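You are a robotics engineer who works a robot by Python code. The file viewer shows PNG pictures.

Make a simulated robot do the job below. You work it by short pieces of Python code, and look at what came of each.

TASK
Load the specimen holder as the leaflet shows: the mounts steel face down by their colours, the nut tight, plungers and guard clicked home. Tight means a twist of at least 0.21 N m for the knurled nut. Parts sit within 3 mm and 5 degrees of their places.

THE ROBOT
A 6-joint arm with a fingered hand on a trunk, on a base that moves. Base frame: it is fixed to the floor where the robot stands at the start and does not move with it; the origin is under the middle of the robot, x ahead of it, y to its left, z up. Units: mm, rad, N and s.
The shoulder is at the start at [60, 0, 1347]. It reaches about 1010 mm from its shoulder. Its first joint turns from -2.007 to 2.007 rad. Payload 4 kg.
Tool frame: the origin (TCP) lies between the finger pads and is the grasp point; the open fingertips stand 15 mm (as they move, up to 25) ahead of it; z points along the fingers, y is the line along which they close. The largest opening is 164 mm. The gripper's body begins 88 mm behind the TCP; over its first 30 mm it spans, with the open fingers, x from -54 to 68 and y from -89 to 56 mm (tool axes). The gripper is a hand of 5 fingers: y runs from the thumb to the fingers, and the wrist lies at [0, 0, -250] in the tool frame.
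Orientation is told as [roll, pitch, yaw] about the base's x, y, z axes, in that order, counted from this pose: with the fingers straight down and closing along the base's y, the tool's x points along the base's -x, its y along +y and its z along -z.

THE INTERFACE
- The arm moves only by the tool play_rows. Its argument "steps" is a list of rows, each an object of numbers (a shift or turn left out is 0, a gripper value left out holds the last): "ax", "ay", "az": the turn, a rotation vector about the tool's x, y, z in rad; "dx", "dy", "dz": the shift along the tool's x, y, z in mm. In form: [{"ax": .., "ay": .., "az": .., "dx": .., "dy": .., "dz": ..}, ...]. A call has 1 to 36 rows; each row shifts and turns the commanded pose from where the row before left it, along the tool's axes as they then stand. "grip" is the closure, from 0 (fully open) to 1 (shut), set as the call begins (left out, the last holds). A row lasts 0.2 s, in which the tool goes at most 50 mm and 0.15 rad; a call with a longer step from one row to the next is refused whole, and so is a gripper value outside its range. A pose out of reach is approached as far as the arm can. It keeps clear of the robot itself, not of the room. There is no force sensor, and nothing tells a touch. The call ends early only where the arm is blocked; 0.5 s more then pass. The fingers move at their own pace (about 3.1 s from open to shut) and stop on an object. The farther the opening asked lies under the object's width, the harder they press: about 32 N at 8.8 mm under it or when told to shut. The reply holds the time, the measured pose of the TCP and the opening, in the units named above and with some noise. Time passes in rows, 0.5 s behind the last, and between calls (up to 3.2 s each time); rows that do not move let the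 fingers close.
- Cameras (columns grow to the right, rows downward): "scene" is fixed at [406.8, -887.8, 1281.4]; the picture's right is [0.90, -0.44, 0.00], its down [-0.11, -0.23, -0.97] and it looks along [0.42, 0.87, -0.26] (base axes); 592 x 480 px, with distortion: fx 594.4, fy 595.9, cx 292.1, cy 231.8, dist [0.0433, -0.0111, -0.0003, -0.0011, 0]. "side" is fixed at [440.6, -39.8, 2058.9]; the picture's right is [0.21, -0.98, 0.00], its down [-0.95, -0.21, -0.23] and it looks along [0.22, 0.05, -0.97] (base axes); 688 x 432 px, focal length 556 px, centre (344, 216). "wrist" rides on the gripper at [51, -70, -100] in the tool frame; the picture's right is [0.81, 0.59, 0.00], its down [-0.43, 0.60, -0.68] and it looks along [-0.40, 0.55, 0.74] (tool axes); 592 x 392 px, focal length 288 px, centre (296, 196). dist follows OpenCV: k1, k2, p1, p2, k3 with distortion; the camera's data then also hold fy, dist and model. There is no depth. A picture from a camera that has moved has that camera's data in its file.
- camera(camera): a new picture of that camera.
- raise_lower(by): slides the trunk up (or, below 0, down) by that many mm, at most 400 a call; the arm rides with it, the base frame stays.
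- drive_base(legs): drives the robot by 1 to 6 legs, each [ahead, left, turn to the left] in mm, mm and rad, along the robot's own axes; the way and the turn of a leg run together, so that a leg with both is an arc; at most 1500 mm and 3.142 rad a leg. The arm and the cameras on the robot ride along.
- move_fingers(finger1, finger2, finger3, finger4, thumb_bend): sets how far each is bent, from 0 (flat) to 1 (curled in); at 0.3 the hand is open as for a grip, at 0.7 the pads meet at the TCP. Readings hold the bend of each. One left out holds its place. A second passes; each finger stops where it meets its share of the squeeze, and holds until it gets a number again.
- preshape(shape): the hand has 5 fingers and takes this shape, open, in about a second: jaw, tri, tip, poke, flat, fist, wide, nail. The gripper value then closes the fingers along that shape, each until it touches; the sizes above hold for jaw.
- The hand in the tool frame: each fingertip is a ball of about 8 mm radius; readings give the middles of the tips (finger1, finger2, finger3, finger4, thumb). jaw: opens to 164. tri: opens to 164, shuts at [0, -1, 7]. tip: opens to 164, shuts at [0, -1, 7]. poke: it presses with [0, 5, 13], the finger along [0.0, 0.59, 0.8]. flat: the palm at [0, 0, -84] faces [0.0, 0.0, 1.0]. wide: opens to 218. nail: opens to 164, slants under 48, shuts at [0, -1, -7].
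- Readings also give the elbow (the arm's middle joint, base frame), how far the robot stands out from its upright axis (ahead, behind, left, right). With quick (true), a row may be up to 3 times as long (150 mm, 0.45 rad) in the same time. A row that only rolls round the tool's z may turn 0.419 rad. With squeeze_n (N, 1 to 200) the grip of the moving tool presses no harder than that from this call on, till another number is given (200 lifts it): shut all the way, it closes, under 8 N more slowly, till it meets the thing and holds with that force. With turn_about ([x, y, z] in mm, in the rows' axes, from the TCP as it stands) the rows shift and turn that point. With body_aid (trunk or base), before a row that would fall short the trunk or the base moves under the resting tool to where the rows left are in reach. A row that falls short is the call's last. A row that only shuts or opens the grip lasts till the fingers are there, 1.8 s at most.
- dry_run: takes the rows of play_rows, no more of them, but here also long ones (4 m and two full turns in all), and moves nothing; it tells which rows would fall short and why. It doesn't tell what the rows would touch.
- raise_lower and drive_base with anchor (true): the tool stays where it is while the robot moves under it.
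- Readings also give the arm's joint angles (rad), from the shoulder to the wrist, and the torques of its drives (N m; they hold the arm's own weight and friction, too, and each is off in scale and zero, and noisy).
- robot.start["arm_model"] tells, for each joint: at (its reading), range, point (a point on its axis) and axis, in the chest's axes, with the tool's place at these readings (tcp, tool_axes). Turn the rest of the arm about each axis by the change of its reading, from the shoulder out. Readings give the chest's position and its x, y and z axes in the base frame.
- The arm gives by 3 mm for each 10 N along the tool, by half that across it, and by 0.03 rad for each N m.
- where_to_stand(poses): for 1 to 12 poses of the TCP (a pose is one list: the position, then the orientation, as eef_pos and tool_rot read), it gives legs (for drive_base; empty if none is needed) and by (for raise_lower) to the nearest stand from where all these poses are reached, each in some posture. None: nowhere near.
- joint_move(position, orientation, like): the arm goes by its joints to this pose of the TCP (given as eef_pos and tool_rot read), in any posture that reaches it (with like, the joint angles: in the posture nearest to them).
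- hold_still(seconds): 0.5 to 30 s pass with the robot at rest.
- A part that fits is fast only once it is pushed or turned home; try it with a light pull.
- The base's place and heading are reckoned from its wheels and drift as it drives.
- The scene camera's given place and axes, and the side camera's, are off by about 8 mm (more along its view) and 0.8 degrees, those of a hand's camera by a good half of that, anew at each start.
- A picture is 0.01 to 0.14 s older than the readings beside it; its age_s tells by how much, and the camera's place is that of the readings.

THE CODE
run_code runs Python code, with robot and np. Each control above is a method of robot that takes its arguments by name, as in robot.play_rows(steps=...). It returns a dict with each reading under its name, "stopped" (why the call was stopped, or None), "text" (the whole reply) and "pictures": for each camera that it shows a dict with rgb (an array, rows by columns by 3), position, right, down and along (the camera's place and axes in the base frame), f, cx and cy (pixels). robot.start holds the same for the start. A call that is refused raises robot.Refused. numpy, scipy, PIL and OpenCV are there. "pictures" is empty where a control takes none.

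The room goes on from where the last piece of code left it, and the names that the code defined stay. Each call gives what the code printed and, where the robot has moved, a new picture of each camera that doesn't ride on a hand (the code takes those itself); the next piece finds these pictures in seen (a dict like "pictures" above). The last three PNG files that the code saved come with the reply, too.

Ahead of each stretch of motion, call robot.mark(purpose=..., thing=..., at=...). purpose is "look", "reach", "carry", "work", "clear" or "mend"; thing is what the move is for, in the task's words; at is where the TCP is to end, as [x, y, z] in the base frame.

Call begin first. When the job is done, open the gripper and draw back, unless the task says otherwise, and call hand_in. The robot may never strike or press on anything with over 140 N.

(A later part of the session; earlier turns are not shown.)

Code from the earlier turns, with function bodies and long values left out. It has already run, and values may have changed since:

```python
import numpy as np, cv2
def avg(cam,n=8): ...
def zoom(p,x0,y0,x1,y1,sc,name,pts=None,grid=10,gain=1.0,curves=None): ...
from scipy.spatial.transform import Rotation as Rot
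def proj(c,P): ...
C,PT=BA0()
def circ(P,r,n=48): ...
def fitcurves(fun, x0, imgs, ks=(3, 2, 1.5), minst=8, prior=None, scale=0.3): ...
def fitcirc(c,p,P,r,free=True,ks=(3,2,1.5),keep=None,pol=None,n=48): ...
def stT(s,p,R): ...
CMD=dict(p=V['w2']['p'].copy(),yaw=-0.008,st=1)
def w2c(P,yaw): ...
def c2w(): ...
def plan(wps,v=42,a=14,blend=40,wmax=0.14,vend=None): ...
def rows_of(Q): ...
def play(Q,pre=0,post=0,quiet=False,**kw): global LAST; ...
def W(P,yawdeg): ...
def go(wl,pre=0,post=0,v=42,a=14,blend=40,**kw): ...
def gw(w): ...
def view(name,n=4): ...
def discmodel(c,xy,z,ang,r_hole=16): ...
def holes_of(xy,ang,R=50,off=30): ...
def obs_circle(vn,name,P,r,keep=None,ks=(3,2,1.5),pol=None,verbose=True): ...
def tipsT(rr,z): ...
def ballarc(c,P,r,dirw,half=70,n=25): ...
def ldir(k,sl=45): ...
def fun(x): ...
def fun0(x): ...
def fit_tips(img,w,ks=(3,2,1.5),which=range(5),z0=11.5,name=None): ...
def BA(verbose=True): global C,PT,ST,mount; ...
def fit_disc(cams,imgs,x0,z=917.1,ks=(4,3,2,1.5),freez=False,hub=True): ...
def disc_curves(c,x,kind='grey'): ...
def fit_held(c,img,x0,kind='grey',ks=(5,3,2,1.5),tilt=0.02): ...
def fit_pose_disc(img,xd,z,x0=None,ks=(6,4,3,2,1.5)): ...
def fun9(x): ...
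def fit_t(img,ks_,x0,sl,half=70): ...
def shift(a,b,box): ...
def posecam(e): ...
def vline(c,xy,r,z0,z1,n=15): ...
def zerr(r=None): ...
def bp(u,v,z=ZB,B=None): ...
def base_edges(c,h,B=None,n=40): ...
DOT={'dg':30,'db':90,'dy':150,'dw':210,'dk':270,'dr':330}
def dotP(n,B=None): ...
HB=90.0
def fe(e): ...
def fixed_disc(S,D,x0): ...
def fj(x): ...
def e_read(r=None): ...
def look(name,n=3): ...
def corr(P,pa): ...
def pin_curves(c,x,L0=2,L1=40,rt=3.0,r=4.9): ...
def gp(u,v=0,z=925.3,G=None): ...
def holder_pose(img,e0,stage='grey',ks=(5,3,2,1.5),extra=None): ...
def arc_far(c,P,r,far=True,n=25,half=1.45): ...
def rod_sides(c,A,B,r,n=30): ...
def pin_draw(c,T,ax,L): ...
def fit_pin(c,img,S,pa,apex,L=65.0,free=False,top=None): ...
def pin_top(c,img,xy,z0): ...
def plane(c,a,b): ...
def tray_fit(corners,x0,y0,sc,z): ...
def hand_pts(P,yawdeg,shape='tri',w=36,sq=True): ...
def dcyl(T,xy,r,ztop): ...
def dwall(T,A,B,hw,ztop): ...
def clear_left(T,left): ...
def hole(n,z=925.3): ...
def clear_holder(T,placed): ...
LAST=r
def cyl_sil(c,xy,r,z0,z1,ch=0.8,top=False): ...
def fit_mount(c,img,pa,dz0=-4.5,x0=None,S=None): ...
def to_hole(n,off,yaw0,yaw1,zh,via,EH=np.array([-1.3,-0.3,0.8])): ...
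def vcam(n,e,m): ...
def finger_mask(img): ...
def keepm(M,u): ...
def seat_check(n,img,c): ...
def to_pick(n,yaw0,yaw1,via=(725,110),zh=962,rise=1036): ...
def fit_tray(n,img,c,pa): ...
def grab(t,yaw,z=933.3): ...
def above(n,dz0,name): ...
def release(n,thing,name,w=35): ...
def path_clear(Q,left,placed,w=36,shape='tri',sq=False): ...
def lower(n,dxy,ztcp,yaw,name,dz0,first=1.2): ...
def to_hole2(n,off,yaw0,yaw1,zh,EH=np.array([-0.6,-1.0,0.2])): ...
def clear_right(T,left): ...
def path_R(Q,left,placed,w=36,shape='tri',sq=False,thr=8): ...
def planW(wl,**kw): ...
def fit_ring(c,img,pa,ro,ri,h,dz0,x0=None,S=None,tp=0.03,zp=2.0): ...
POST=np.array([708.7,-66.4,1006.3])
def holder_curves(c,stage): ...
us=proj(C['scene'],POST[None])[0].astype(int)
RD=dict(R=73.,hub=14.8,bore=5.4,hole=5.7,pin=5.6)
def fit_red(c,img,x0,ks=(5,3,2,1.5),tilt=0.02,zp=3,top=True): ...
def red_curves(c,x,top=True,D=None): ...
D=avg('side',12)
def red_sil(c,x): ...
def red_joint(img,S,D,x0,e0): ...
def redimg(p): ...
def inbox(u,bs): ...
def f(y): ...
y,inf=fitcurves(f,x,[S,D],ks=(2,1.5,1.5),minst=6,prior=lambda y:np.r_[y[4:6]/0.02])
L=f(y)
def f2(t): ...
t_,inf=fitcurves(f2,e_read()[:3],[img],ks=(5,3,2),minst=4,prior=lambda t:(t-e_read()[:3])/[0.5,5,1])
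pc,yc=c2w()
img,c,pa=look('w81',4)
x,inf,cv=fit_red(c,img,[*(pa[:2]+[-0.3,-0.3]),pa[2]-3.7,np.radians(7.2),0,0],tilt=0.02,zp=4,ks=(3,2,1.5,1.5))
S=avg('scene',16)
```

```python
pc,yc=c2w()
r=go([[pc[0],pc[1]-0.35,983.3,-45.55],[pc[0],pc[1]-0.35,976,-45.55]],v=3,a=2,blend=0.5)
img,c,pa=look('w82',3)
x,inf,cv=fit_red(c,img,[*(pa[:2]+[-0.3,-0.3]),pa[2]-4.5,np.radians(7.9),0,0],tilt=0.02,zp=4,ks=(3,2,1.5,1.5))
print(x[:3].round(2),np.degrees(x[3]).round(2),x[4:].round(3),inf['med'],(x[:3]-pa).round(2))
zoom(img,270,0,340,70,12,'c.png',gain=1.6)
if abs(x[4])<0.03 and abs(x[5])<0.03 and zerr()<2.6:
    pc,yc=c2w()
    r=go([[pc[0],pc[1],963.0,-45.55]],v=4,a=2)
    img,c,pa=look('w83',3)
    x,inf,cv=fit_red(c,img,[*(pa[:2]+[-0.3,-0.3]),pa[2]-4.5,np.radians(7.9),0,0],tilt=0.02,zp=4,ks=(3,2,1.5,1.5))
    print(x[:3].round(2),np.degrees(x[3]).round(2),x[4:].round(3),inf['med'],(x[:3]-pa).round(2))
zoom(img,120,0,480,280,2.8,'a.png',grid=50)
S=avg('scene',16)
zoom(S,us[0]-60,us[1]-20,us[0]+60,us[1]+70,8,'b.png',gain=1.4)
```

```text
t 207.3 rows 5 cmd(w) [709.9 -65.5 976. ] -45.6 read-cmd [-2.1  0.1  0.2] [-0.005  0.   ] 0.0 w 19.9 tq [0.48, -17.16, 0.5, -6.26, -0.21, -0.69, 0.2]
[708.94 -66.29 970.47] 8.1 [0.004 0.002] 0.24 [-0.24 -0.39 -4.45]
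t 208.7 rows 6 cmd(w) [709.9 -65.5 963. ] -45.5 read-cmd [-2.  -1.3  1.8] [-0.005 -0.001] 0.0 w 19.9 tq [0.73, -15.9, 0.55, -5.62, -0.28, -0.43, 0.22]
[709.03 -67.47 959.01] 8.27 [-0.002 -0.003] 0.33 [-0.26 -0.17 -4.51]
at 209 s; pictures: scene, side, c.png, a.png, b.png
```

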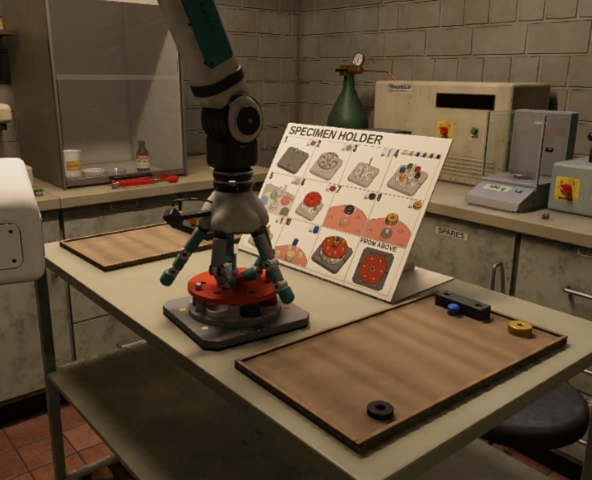

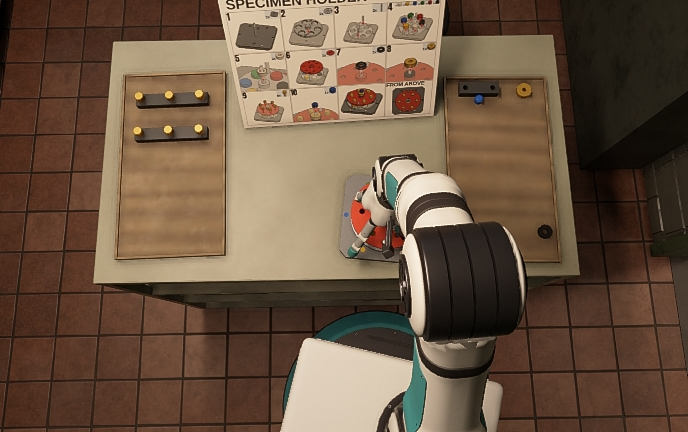

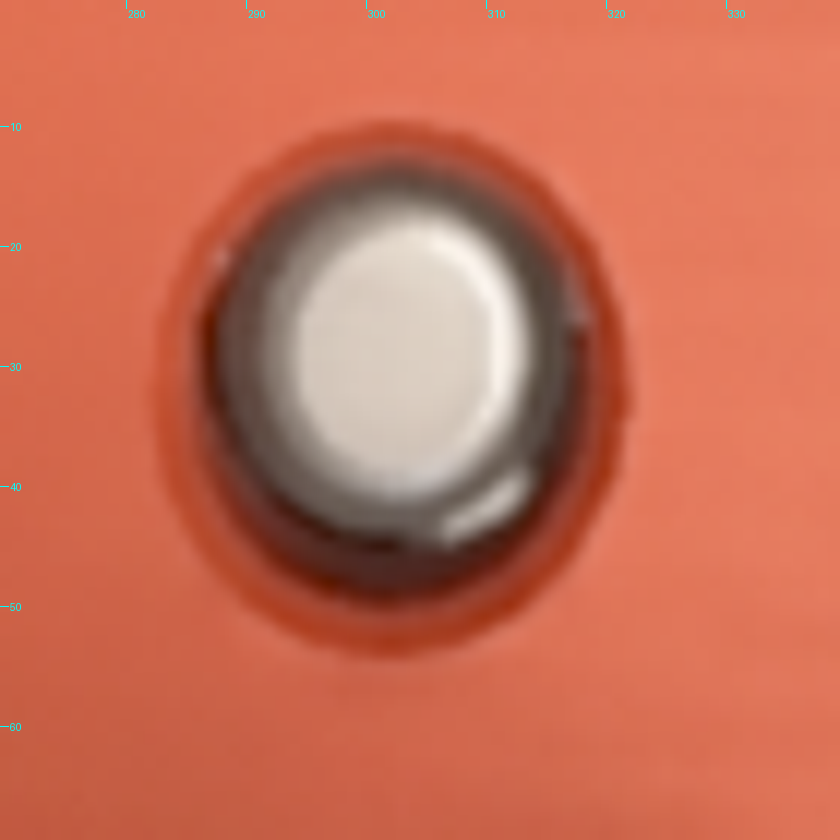

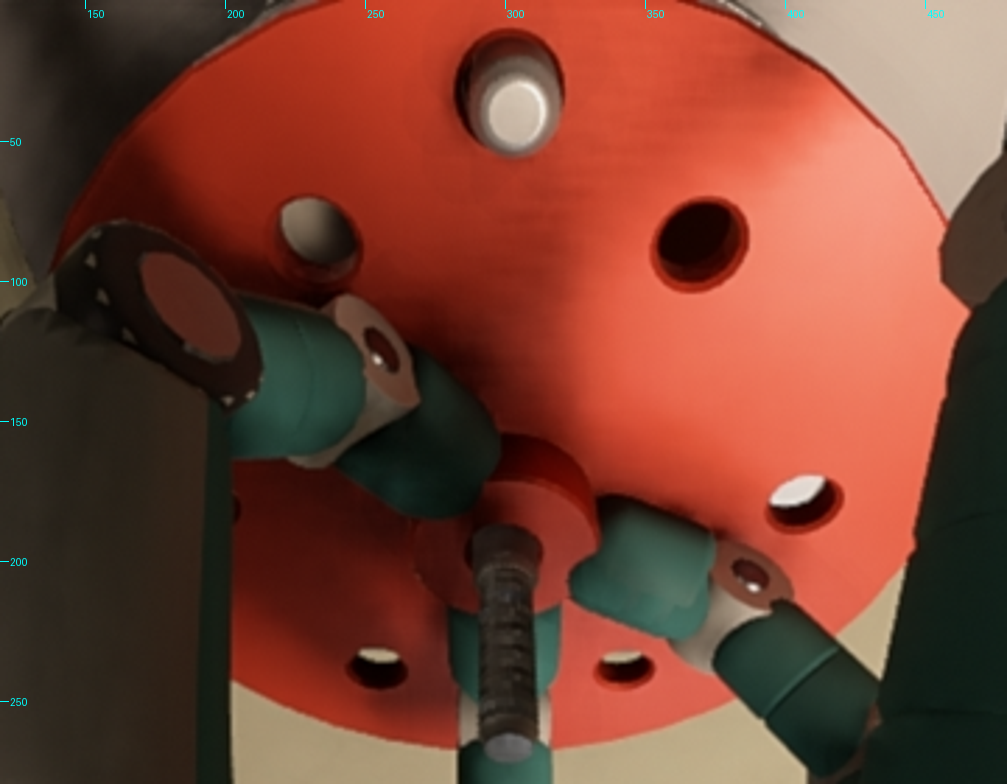

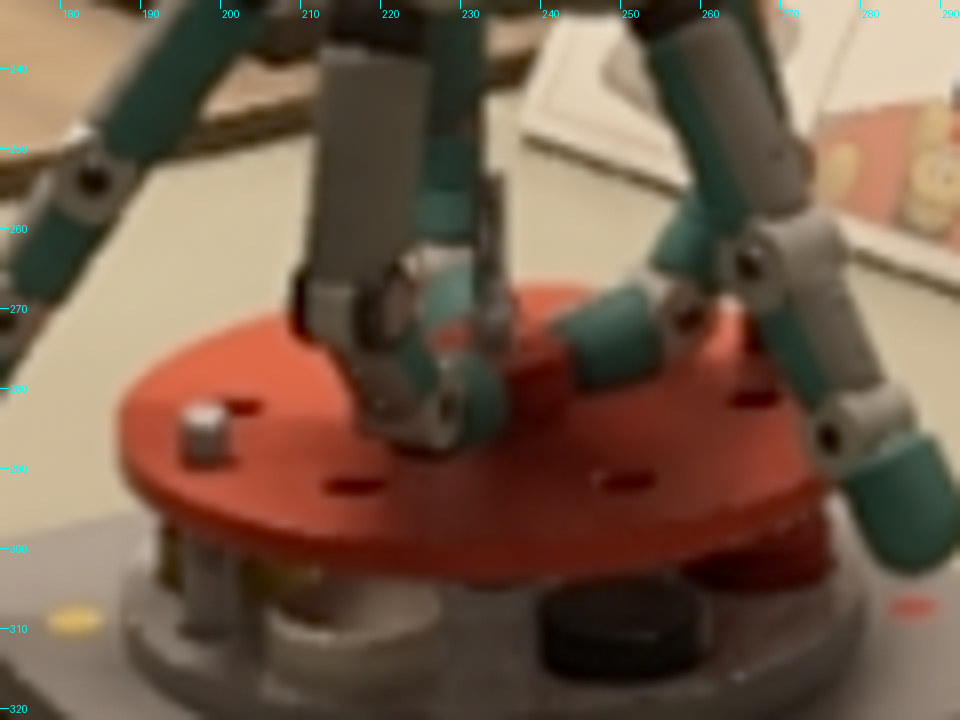

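```python
robot.mark(purpose='clear',thing='red plate',at=[float(CMD['p'][0]),float(CMD['p'][1]),1030.0])
cur=np.r_[CMD['p'],CMD['yaw']]
r=play([cur],post=1,grip=gw(33.5))
print(LAST['fingertips'])
img,c,pa=look('w84',3)
x,inf,cv=fit_red(c,img,[*(pa[:2]+[-0.3,-0.3]),pa[2]-4.5,np.radians(7.9),0,0],tilt=0.02,zp=4,ks=(3,2,1.5,1.5))
print(x[:3].round(2),np.degrees(x[3]).round(2),x[4:].round(3),inf['med'],(x[:3]-pa).round(2))
zoom(img,120,0,480,280,2.8,'a.png',grid=50)
for yw in range(-68,-49,3): print(yw,clear_right(hand_pts([*PT['washer'][:2],912.5],yw,'nail',36),[]))
```

```text
t 210.6 rows 2 cmd(w) [709.9 -65.5 963. ] -45.5 read-cmd [ 0.3 -0.9  0.5] [-0.003 -0.001] 0.0 w 33.7 tq [0.78, -14.76, 0.56, -3.52, -0.31, 0.53, 0.24]
[[108.3, -35.1, -7.3], [11.2, 16.1, -9.9], [-11.0, 15.3, -11.6], [-105.2, -34.3, -3.7], [0.1, -22.8, -10.8]]
[709.19 -67.24 958.85] 7.65 [-0.003 -0.006] 0.34 [-2.4  -0.34 -3.37]
-68 {'wall1': -2.6, 'wall2': 1.4}
-65 {'wall1': -1.2, 'wall2': -3.5}
-62 {'wall1': 0.6, 'wall2': -8.3}
-59 {'wall1': 2.3, 'wall2': -11.8}
-56 {'wall1': 0.4, 'wall2': -9.6}
-53 {'wall1': -1.4, 'wall2': -13.2}
-50 {'wall1': -2.8, 'wall2': -11.0}
at 211 s; pictures: scene, side, a.png
```

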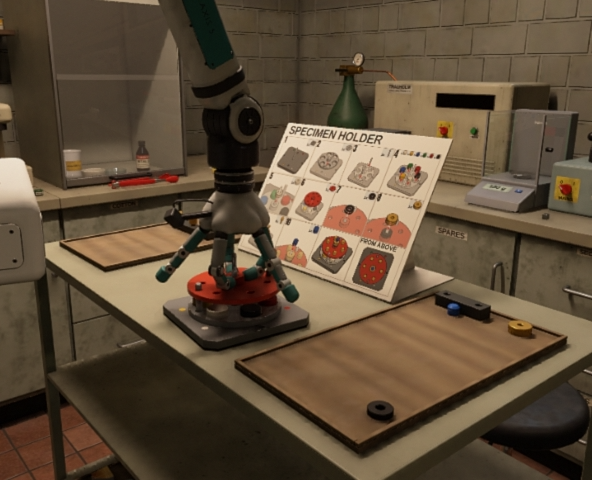

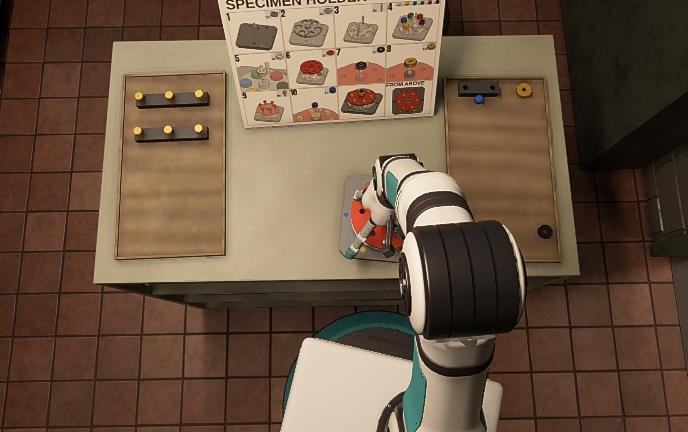

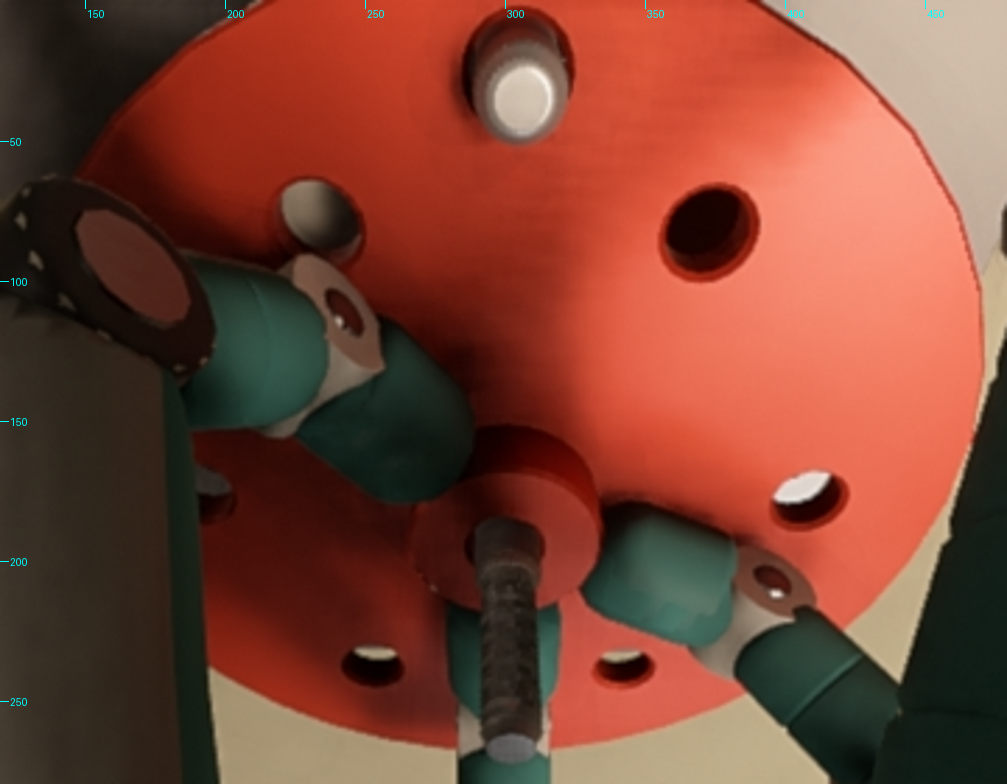

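```python
pc,yc=c2w()
r=go([[pc[0]-0.5,pc[1],975,-45.55]],v=5,a=2.5)
print(LAST['fingertips'])
img,c,pa=look('w85',2)
x,inf,cv=fit_red(c,img,[*POST[:2],959,np.radians(7.5),0,0],tilt=0.02,zp=4,ks=(4,3,2,1.5))
print(x[:3].round(2),np.degrees(x[3]).round(2),x[4:].round(3),inf['med'],(x[:3]-pa).round(2))
assert x[2]<961.5
robot.mark(purpose='reach',thing='black washer',at=[float(v) for v in w2c(np.r_[PT['washer'][:2],912],0)[0]])
t=PT['washer'][:2]+np.array([0.0,0.8])
Q=planW([[pc[0]-0.5,pc[1],1036,-45.55],[735,-240,1030,-52],[t[0],t[1],975,-57],[t[0],t[1],932,-57]],v=46,a=9,blend=[10,50,25],wmax=0.14)
r=play(Q,grip=gw(38))
img,c,pa=look('w86',4)
P,rr,inf,u=fitcirc(c,img,PT['washer'],14.6,ks=(6,4,3,2)); print(P,rr,inf['med'],(P-pa).round(2))
P2,rr,inf,u=fitcirc(c,img,P,5.5,ks=(3,2)); print(P2,rr,inf['med'],(P2-pa).round(2))
zoom(img,0,0,592,392,1.6,'a.png',grid=50,curves=[proj(c,circ(P,14.6,48))])
zoom(img,240,100,360,210,7,'b.png',gain=1.8)
S=avg('scene',16)
zoom(S,us[0]-60,us[1]-20,us[0]+60,us[1]+80,8,'c.png',gain=1.4,curves=red_sil(C['scene'],[*POST[:2],959,0,0,0]))
```

```text
t 212.1 rows 5 cmd(w) [709.4 -65.5 975. ] -45.6 read-cmd [-0.7 -2.3 -0.1] [-0.005  0.   ] 0.0 w 34.5 tq [0.01, -14.96, 0.61, -5.01, -0.11, 0.0, 0.23]
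[[113.3, -36.0, -10.7], [14.6, 20.0, -8.3], [-15.3, 20.0, -7.1], [-108.7, -36.0, -8.0], [-0.4, -24.8, -7.8]]
[709.23 -68.17 959.03] 7.49 [-0.008  0.001] 0.46 [ -0.86   0.13 -14.58]
t 216.0 rows 15 cmd(w) [ 756.  -400.2  932. ] -57.0 read-cmd [-2.9 -1.7 -0.9] [-0.002  0.002] 0.002 w 37.7 tq [-0.22, -19.45, 0.56, -4.6, -0.1, -0.04, 0.23]
[ 755.98577132 -401.11602843  915.3       ] 14.715513306480903 0.09 [  1.51   1.33 -14.53]
[ 756.02418508 -400.8683693   915.3       ] 5.523046481197763 0.17 [  1.55   1.58 -14.53]
at 216 s; pictures: scene, side, a.png, b.png, c.png
```

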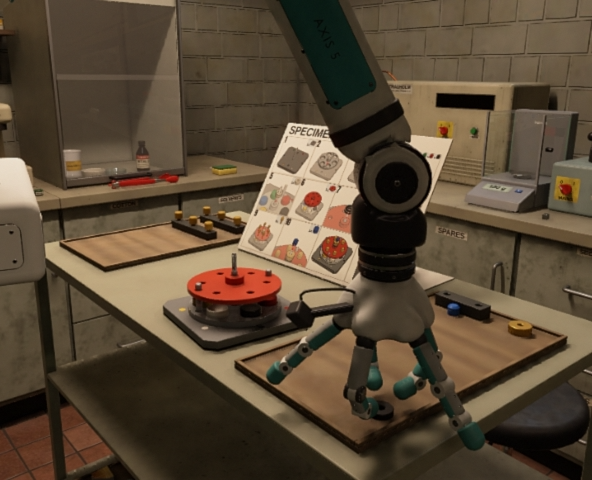

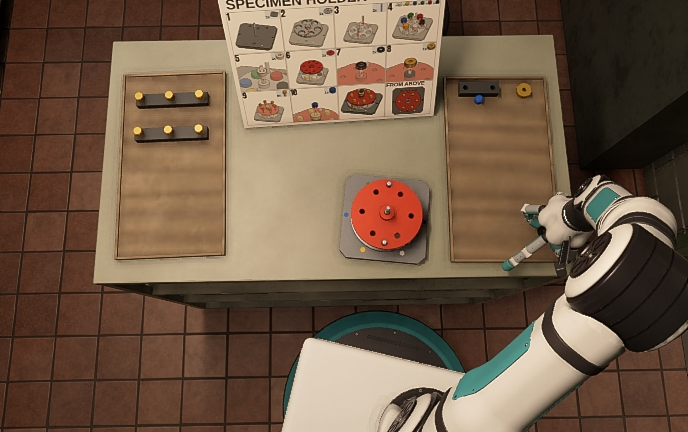

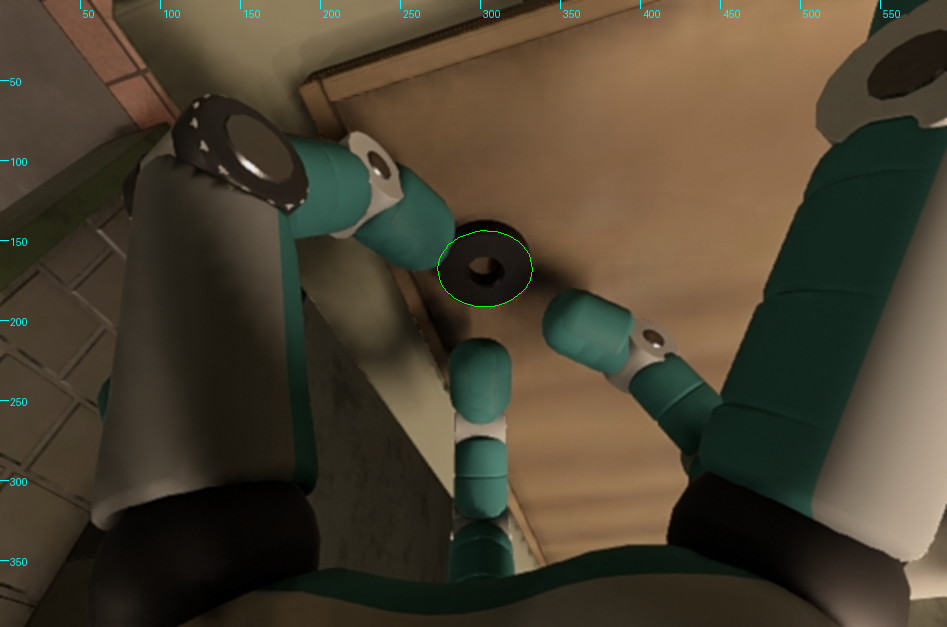

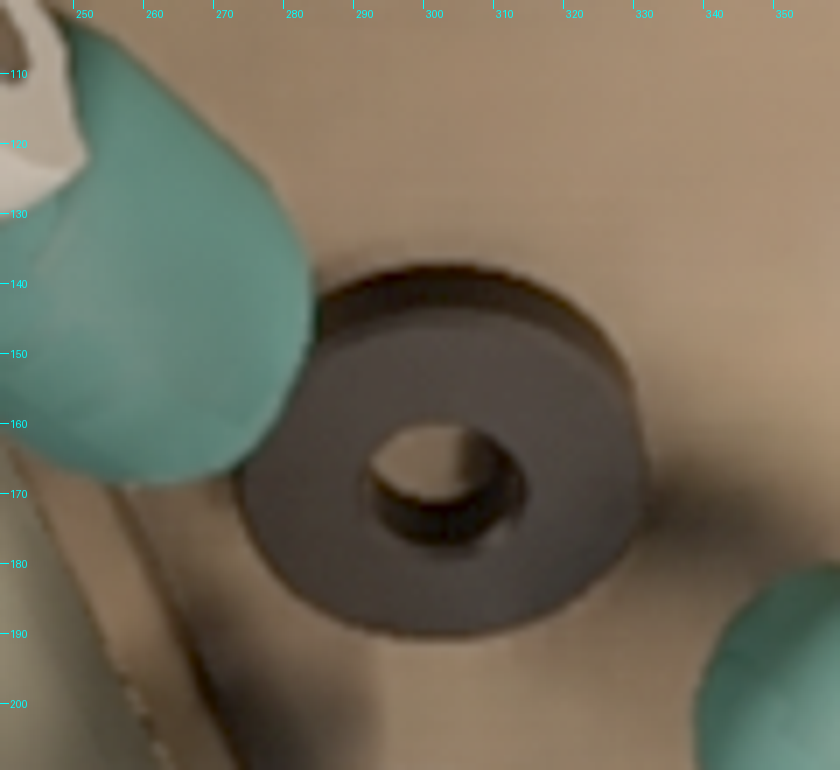

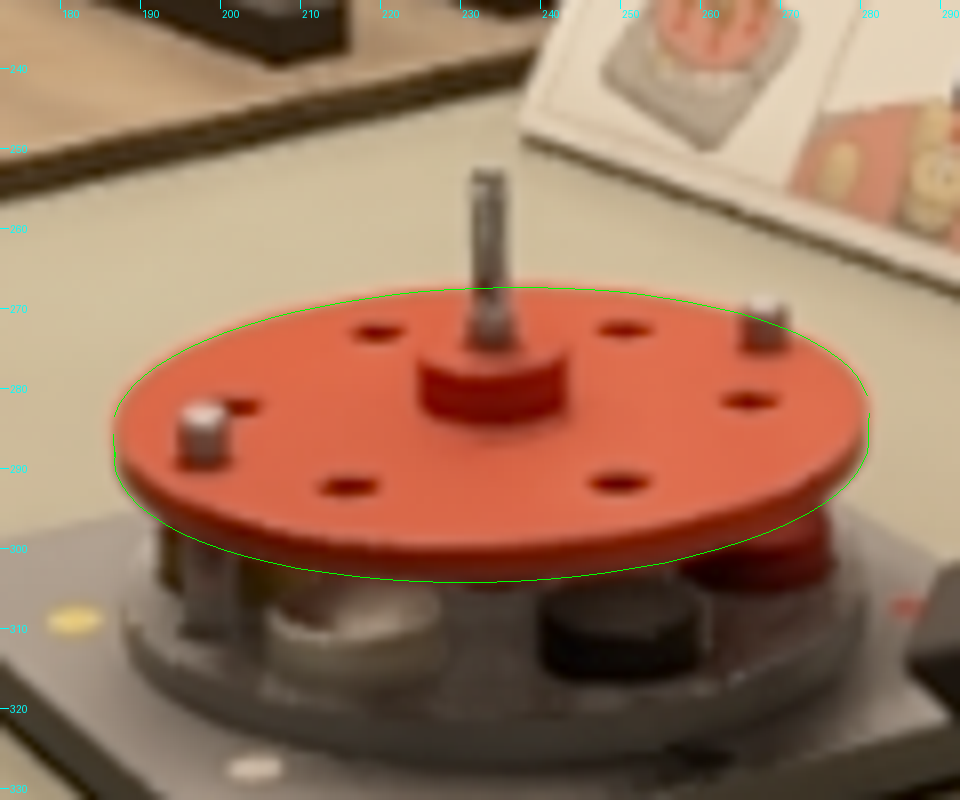

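```python
r=go([[756.8,-399.6,919,-57],[756.8,-399.6,911.4,-57]],v=7,a=3.5,blend=3)
print(LAST['fingertips'])
img,c,pa=look('w87',2)
P,rr,inf,u=fitcirc(c,img,PT['washer'],14.6,ks=(6,4,3,2)); print(P,rr,inf['med'],(P-pa).round(2))
zoom(img,220,110,380,250,5,'a.png',gain=1.6)
assert np.hypot(*(P-pa)[:2])<3
cur=np.r_[CMD['p'],CMD['yaw']]
r=play([cur],post=4,grip=1.0,squeeze_n=5)
print(LAST['fingertips'])
img,c,pa=look('w88',3)
x,Bm,cv=fit_ring(c,img,pa,14.8,5.5,8,915.3-pa[2])
zoom(img,220,110,380,250,5,'b.png',gain=1.6)
S=avg('scene',12); zoom(S,335,365,435,440,9,'c.png',gain=1.5)
```

```text
t 217.3 rows 5 cmd(w) [ 756.8 -399.6  911.4] -57.0 read-cmd [-2.6  0.4  1.3] [-0.002  0.002] 0.002 w 37.7 tq [-0.36, -18.22, 0.61, -4.58, -0.07, -0.29, 0.24]
[[113.3, -36.0, -10.7], [16.8, 22.1, -7.5], [-15.3, 21.2, -7.4], [-110.1, -36.3, -8.2], [-0.3, -26.9, -7.4]]
[ 754.77305632 -400.47667779  915.3       ] 14.630061712218994 0.06 [-0.8  -0.82  3.87]
t 218.8 rows 5 cmd(w) [ 756.8 -399.6  911.4] -57.0 read-cmd [-1.9  0.1  1.8] [-0.002  0.004] 0.005 w 28.4 tq [0.48, -18.38, 0.55, -5.32, 0.11, -0.45, 0.25]
[[106.7, -35.6, -5.3], [12.4, 16.5, -7.8], [-11.4, 16.7, -8.0], [-101.2, -32.0, -1.1], [-0.1, -20.2, -7.8]]
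ring top rel [-0.33 -0.61  3.29] tilt [-0.012 -0.051] bottom rel [ 0.08 -0.71 -4.7 ] 0.27
at 219 s; pictures: scene, side, a.png, b.png, c.png
```

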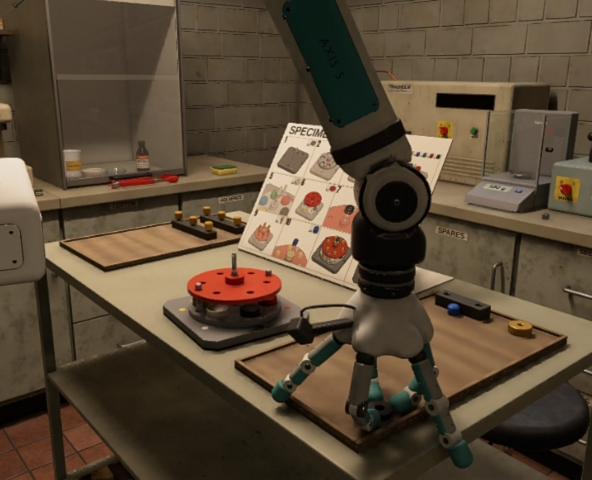

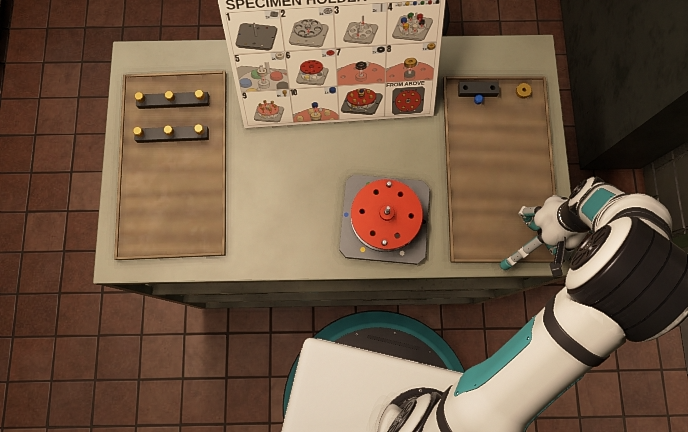

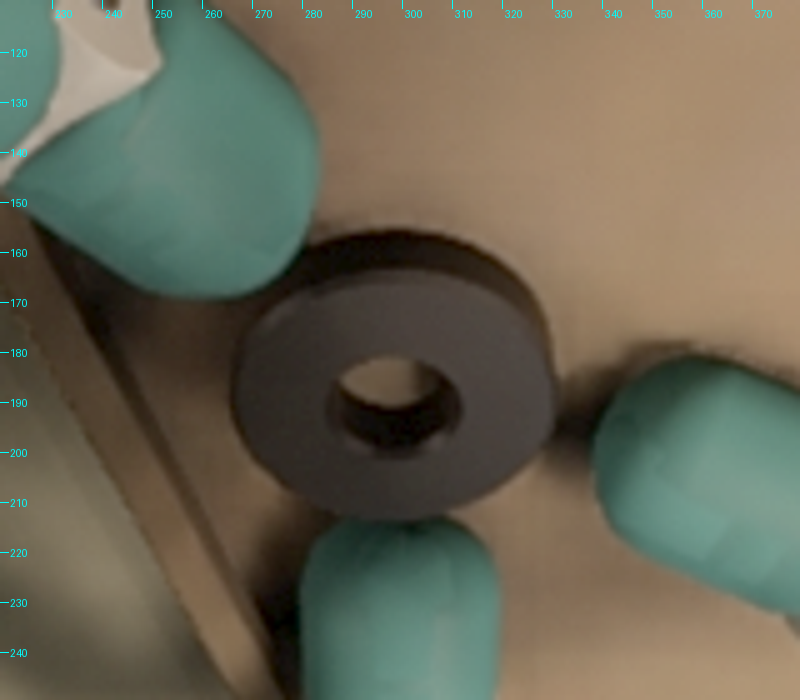

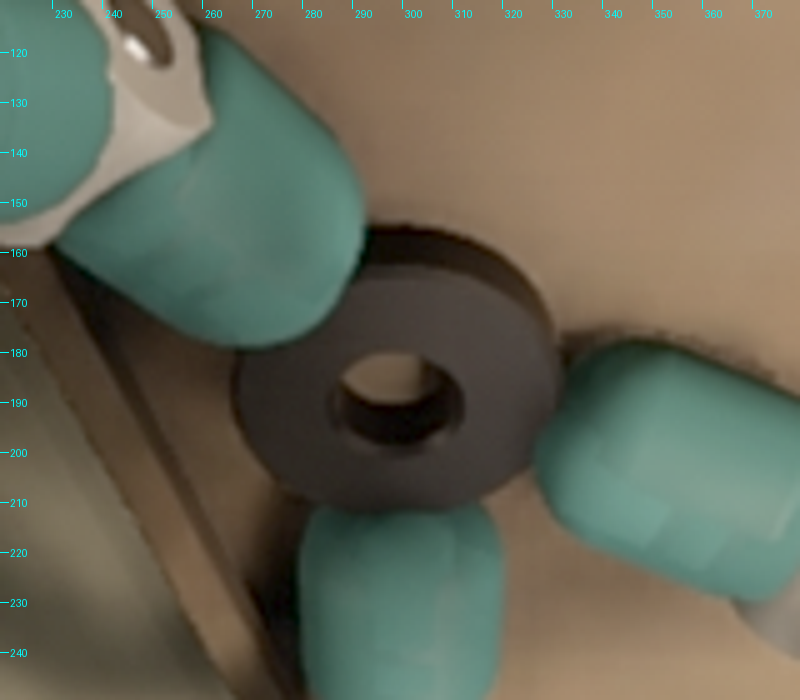

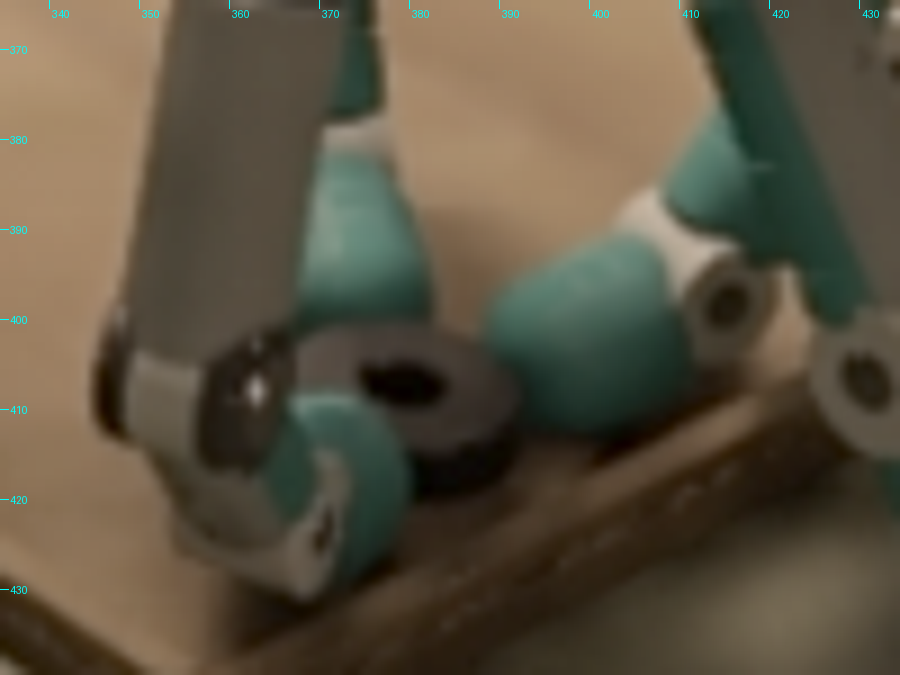

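```python
robot.mark(purpose='carry',thing='black washer',at=[float(v) for v in w2c(np.r_[POST[:2],977],0)[0]])
r=go([[756.8,-399.6,932,-57]],v=7,a=3.5)
print(LAST['fingertips'])
img,c,pa=look('w89',3)
x,Bm,cv=fit_ring(c,img,pa,14.8,5.5,8,3.0)
zoom(img,220,110,380,250,5,'b.png',gain=1.6,curves=[q[1] for q in cv])
S=avg('scene',12); zoom(S,335,355,435,430,9,'c.png',gain=1.5)
```

```text
t 220.3 rows 5 cmd(w) [ 756.8 -399.6  932. ] -57.0 read-cmd [-2.  -1.1  0.4] [-0.001  0.002] 0.003 w 26.9 tq [0.37, -18.85, 0.52, -4.86, -0.12, -0.05, 0.17]
[[96.2, -31.9, 0.7], [12.4, 16.5, -7.8], [-12.6, 17.0, -8.0], [-94.4, -29.6, 2.9], [-0.1, -20.2, -7.8]]
ring top rel [-0.05 -0.07  3.03] tilt [-0.018 -0.005] bottom rel [-0.01 -0.22 -4.97] 0.3
at 220 s; pictures: scene, side, b.png, c.png
```

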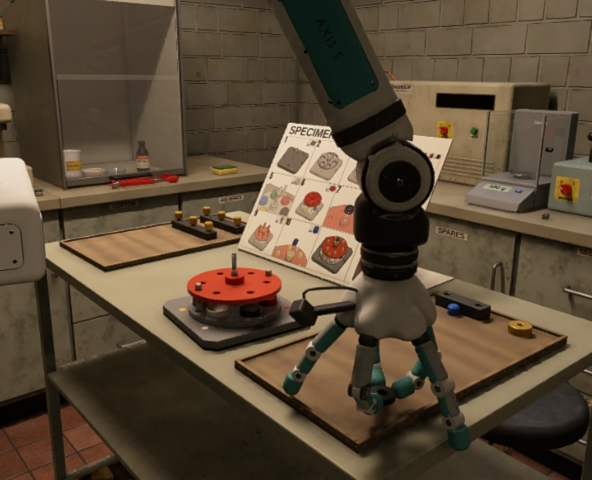

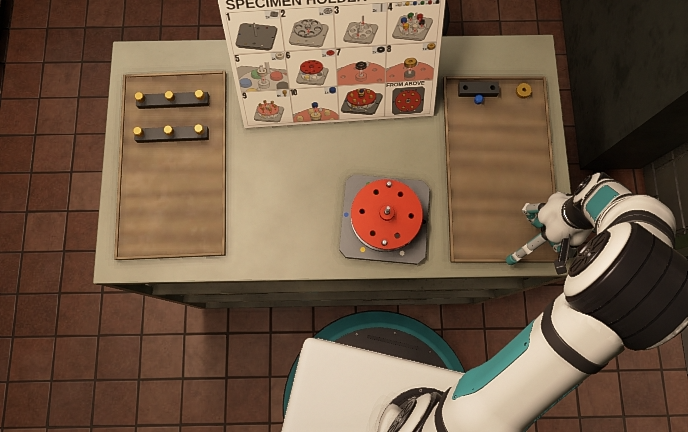

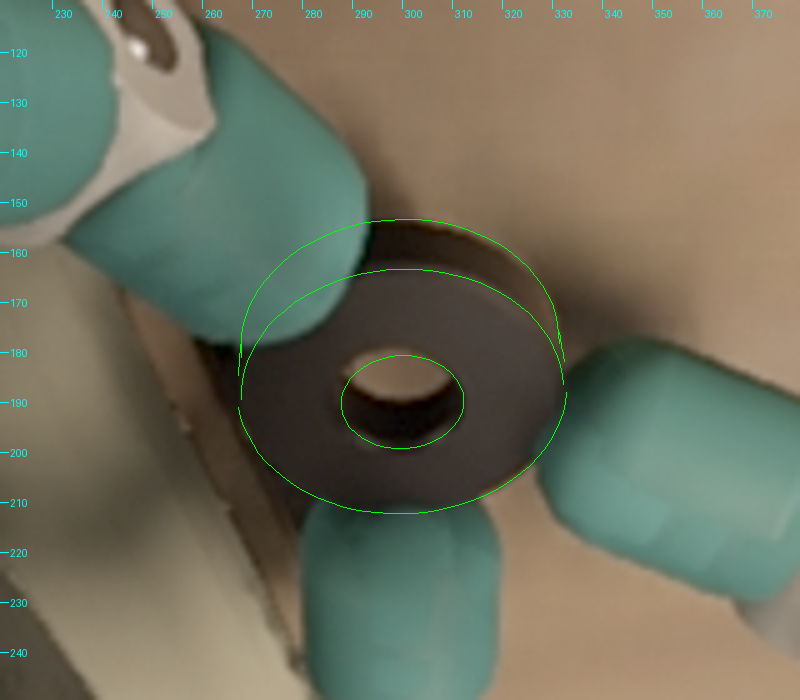

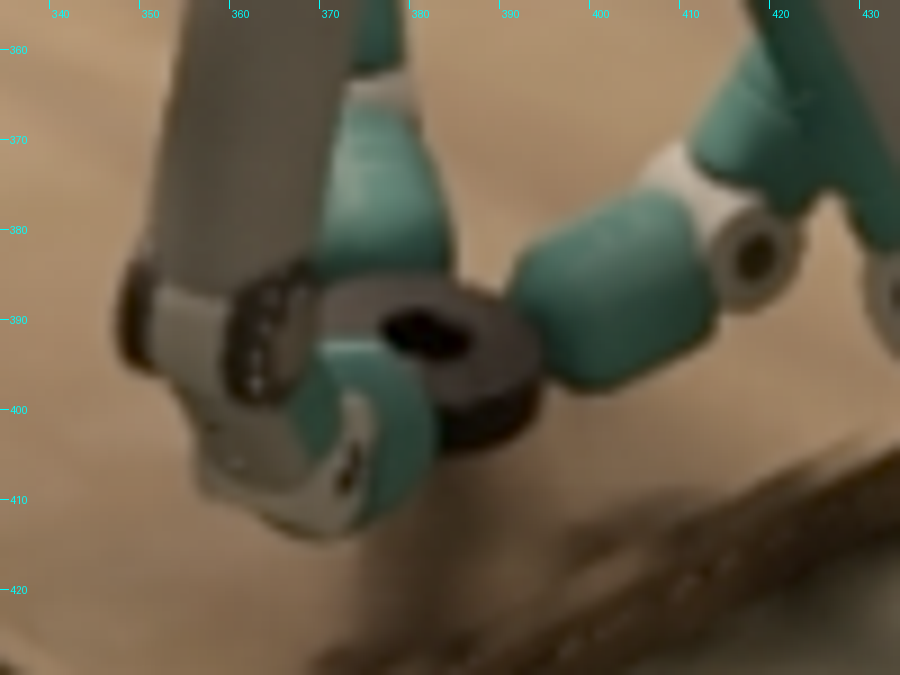

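```python
def holder_curves(c,stage):
    L=[proj(c,circ(dotP(n),5.0,64)) for n in DOT]+base_edges(c,HB,n=60)
    if stage=='red':
        L+=red_curves(c,RX,top=False)
    return L
RX=np.array([*POST[:2],959.2,np.radians(7.4),0,0])
S=avg('scene',16); D=avg('side',12)
f=lambda y:[(0,u,None,None) for u in red_curves(C['scene'],y)[1:]+red_sil(C['scene'],y)]+[(1,u,None,None) for u in red_curves(C['side'],y)]
y,inf=fitcurves(f,RX,[S,D],ks=(2,1.5,1.5),minst=6,prior=lambda y:np.r_[y[4:6]/0.005]); print('red plate',y[:3].round(2),np.degrees(y[3]).round(2),y[4:].round(3),inf['med'])
t=POST[:2]-np.array([-0.2,-0.3])-np.array([0.0,-0.3])
Q=planW([[753,-375,990,-57],[730,-220,1036,-60],[t[0],t[1],1036,-62],[t[0],t[1],1016.5,-62]],v=42,a=8,blend=[40,50,10],wmax=0.14)
r=play(Q)
img,c,pa=look('w90',4)
e,c,pa=holder_pose(img,e_read(),'red')
x,Bm,cv=fit_ring(c,img,pa,14.8,5.5,8,3.0,zp=0.7)
print('pa',pa.round(2),'bottom-post',(Bm-POST).round(2),(x[:3]-POST).round(2))
zoom(img,230,90,370,230,6,'a.png',gain=1.6,curves=[q[1] for q in cv]+cyl_sil(c,POST[:2],4.0,978,1006.3))
S=avg('scene',16)
zoom(S,us[0]-30,us[1]-30,us[0]+30,us[1]+30,14,'b.png',gain=1.6)
zoom(img,0,0,592,392,1.6,'c.png',grid=50,curves=holder_curves(c,'red'))
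```

```text
red plate [708.26 -66.86 959.85] 7.37 [-0.002  0.   ] 0.15
t 224.5 rows 15 cmd(w) [ 708.9  -65.8 1016.5] -62.0 read-cmd [-2.5  1.3 -0.3] [-0.003 -0.002] 0.001 w 26.8 tq [0.65, -14.14, 0.52, -5.31, -0.07, -0.02, 0.13]
pose e [-0.67  1.78 -0.7 ] [-0.0017  0.0069 -0.0055] read [-1.1  0.8 -1.6] 0.31
ring top rel [ 0.46 -0.54  2.44] tilt [0.003 0.007] bottom rel [ 0.41 -0.51 -5.56] 0.31
pa [ 708.23  -64.02 1015.8 ] bottom-post [-0.06  1.87  3.95] [-0.    1.84 11.94]
at 224 s; pictures: scene, side, a.png, b.png, c.png
```

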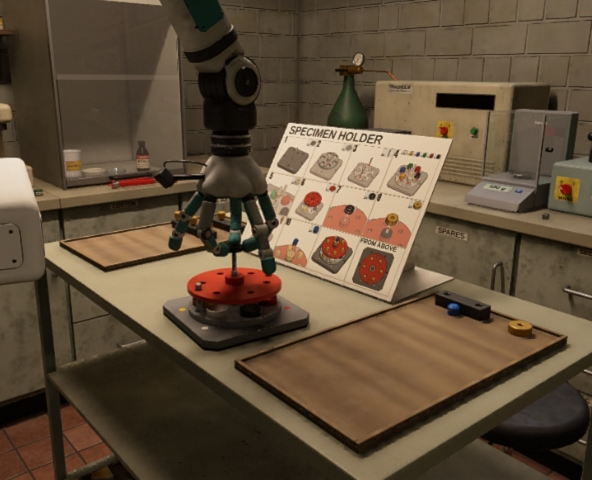

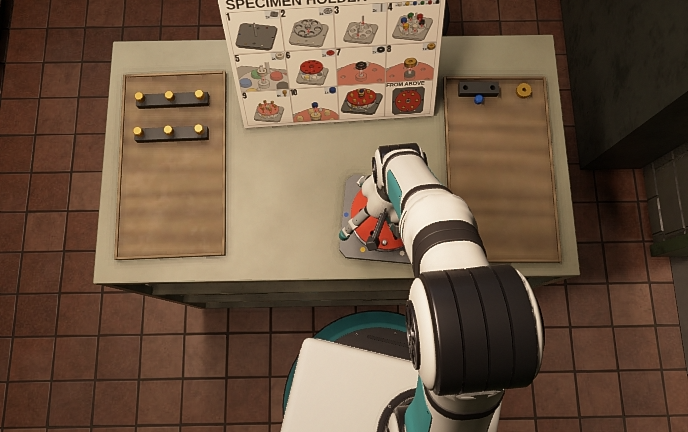

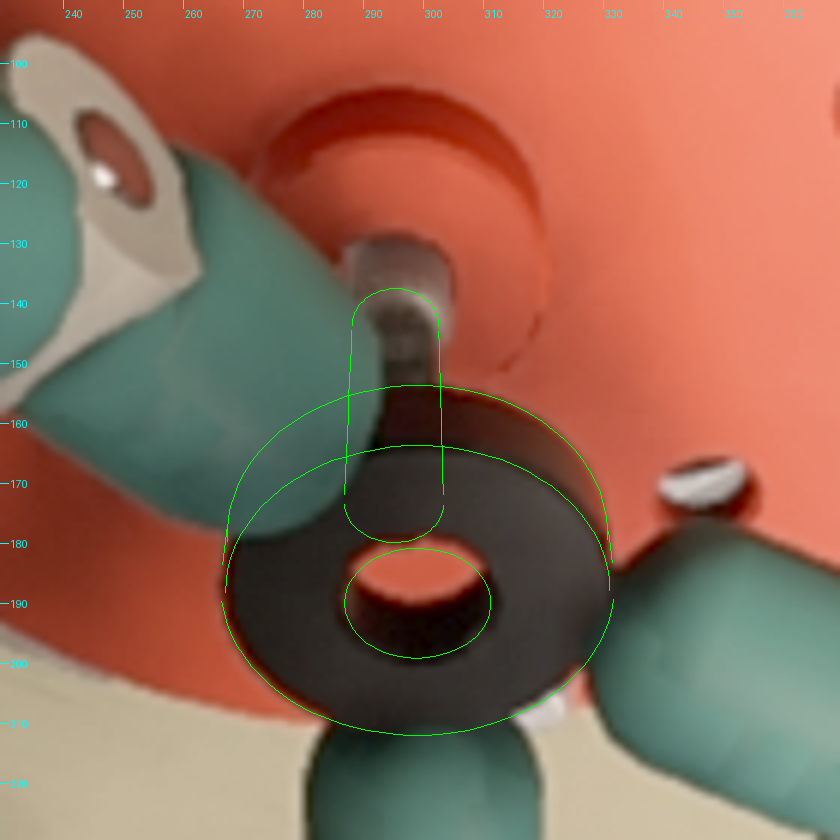

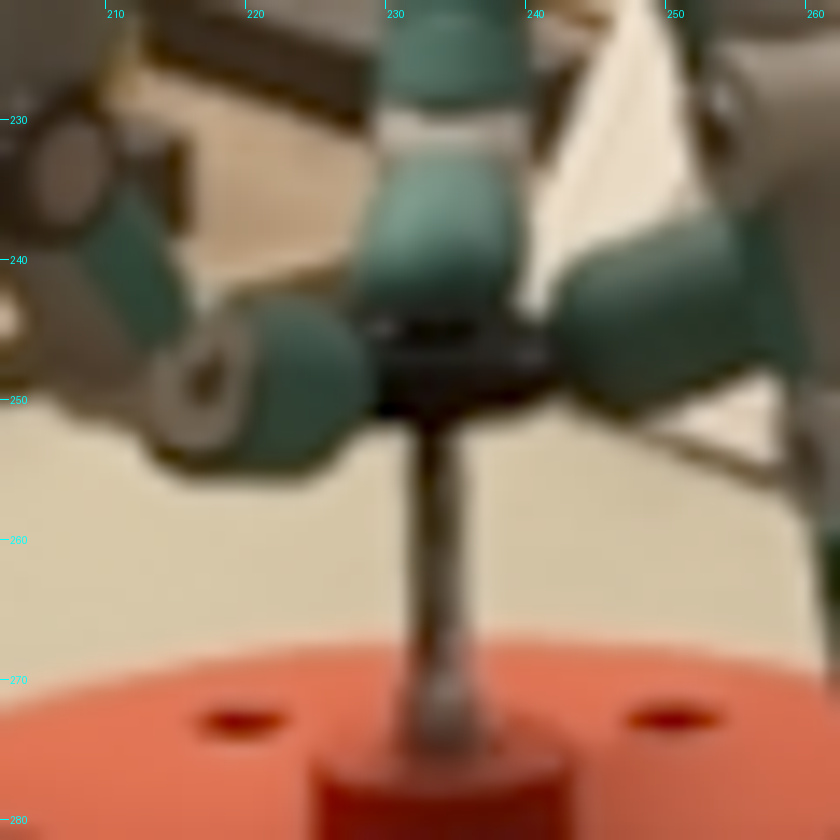

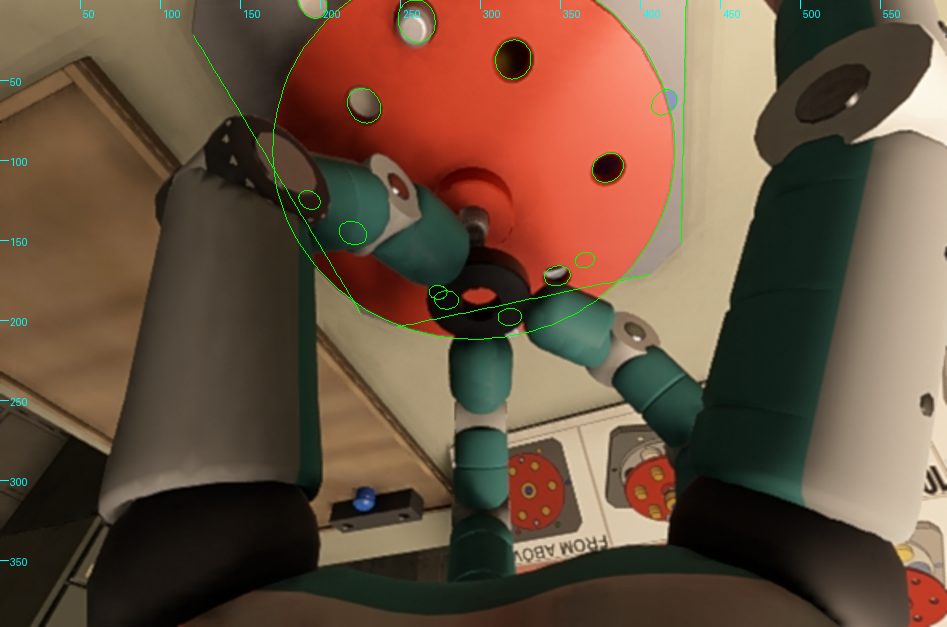

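```python
pc,yc=c2w()
r=go([[pc[0]-0.1,pc[1]-1.1,pc[2]-2,-62],[pc[0]-0.1,pc[1]-1.1,988,-62]],v=6,a=2.5,blend=1)
img,c,pa=look('w91',3)
e,c,pa=holder_pose(img,e_read(),'red')
x,Bm,cv=fit_ring(c,img,pa,14.8,5.5,8,2.7,zp=0.7)
print('pa',pa.round(2),'bottom-post',(Bm-POST).round(2),(x[:3]-POST).round(2))
zoom(img,230,120,370,260,6,'a.png',gain=1.6,curves=[q[1] for q in cv]+cyl_sil(c,POST[:2],3.4,978,1006.3))
d=(x[:3]-POST)[:2]
if np.hypot(*d)<1.6 and abs(x[2]-pa[2]-2.7)<1.5:
    pc,yc=c2w()
    r=go([[pc[0]-0.6*d[0],pc[1]-0.6*d[1],985,-62],[pc[0]-0.6*d[0],pc[1]-0.6*d[1],977.6,-62]],v=4,a=2,blend=1)
    img,c,pa=look('w92',3)
    e,c,pa=holder_pose(img,e_read(),'red')
    x,Bm,cv=fit_ring(c,img,pa,14.8,5.5,8,2.7,zp=2)
    print('pa',pa.round(2),'bottom',Bm.round(2))
    zoom(img,230,120,370,260,6,'c.png',gain=1.6)
S=avg('scene',16)
zoom(S,us[0]-30,us[1]-15,us[0]+30,us[1]+45,14,'b.png',gain=1.6)
```

```text
t 226.0 rows 7 cmd(w) [708.8 -66.9 988. ] -62.0 read-cmd [-1.1 -1.   0.8] [-0.003 -0.002] 0.001 w 26.8 tq [0.17, -14.84, 0.42, -4.48, -0.22, -0.03, 0.23]
pose e [ 0.3  -0.69  0.6 ] [-0.003   0.0067 -0.0061] read [ 0.3 -1.5 -0.5] 0.36
ring top rel [ 0.42 -0.17  2.69] tilt [-0.001  0.029] bottom rel [ 0.19 -0.18 -5.31] 0.3
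pa [709.1  -67.59 988.6 ] bottom-post [  0.59  -1.37 -23.01] [  0.82  -1.36 -15.01]
t 227.3 rows 5 cmd(w) [708.3 -66.1 977.6] -62.0 read-cmd [-1.2  0.2 -0.3] [-0.003 -0.002] 0.001 w 27.0 tq [-0.35, -14.41, 0.52, -4.39, -0.13, -0.07, 0.21]
pose e [-0.03  0.41  0.46] [-0.004   0.0054 -0.0035] read [ 0.2 -0.3 -1.6] 0.34
ring top rel [ 0.19 -0.56  2.23] tilt [ 0.033 -0.068] bottom rel [ 0.73 -0.3  -5.74] 0.21
pa [708.28 -65.68 978.06] bottom [709.01 -65.98 972.32]
at 227 s; pictures: scene, side, a.png, c.png, b.png
```

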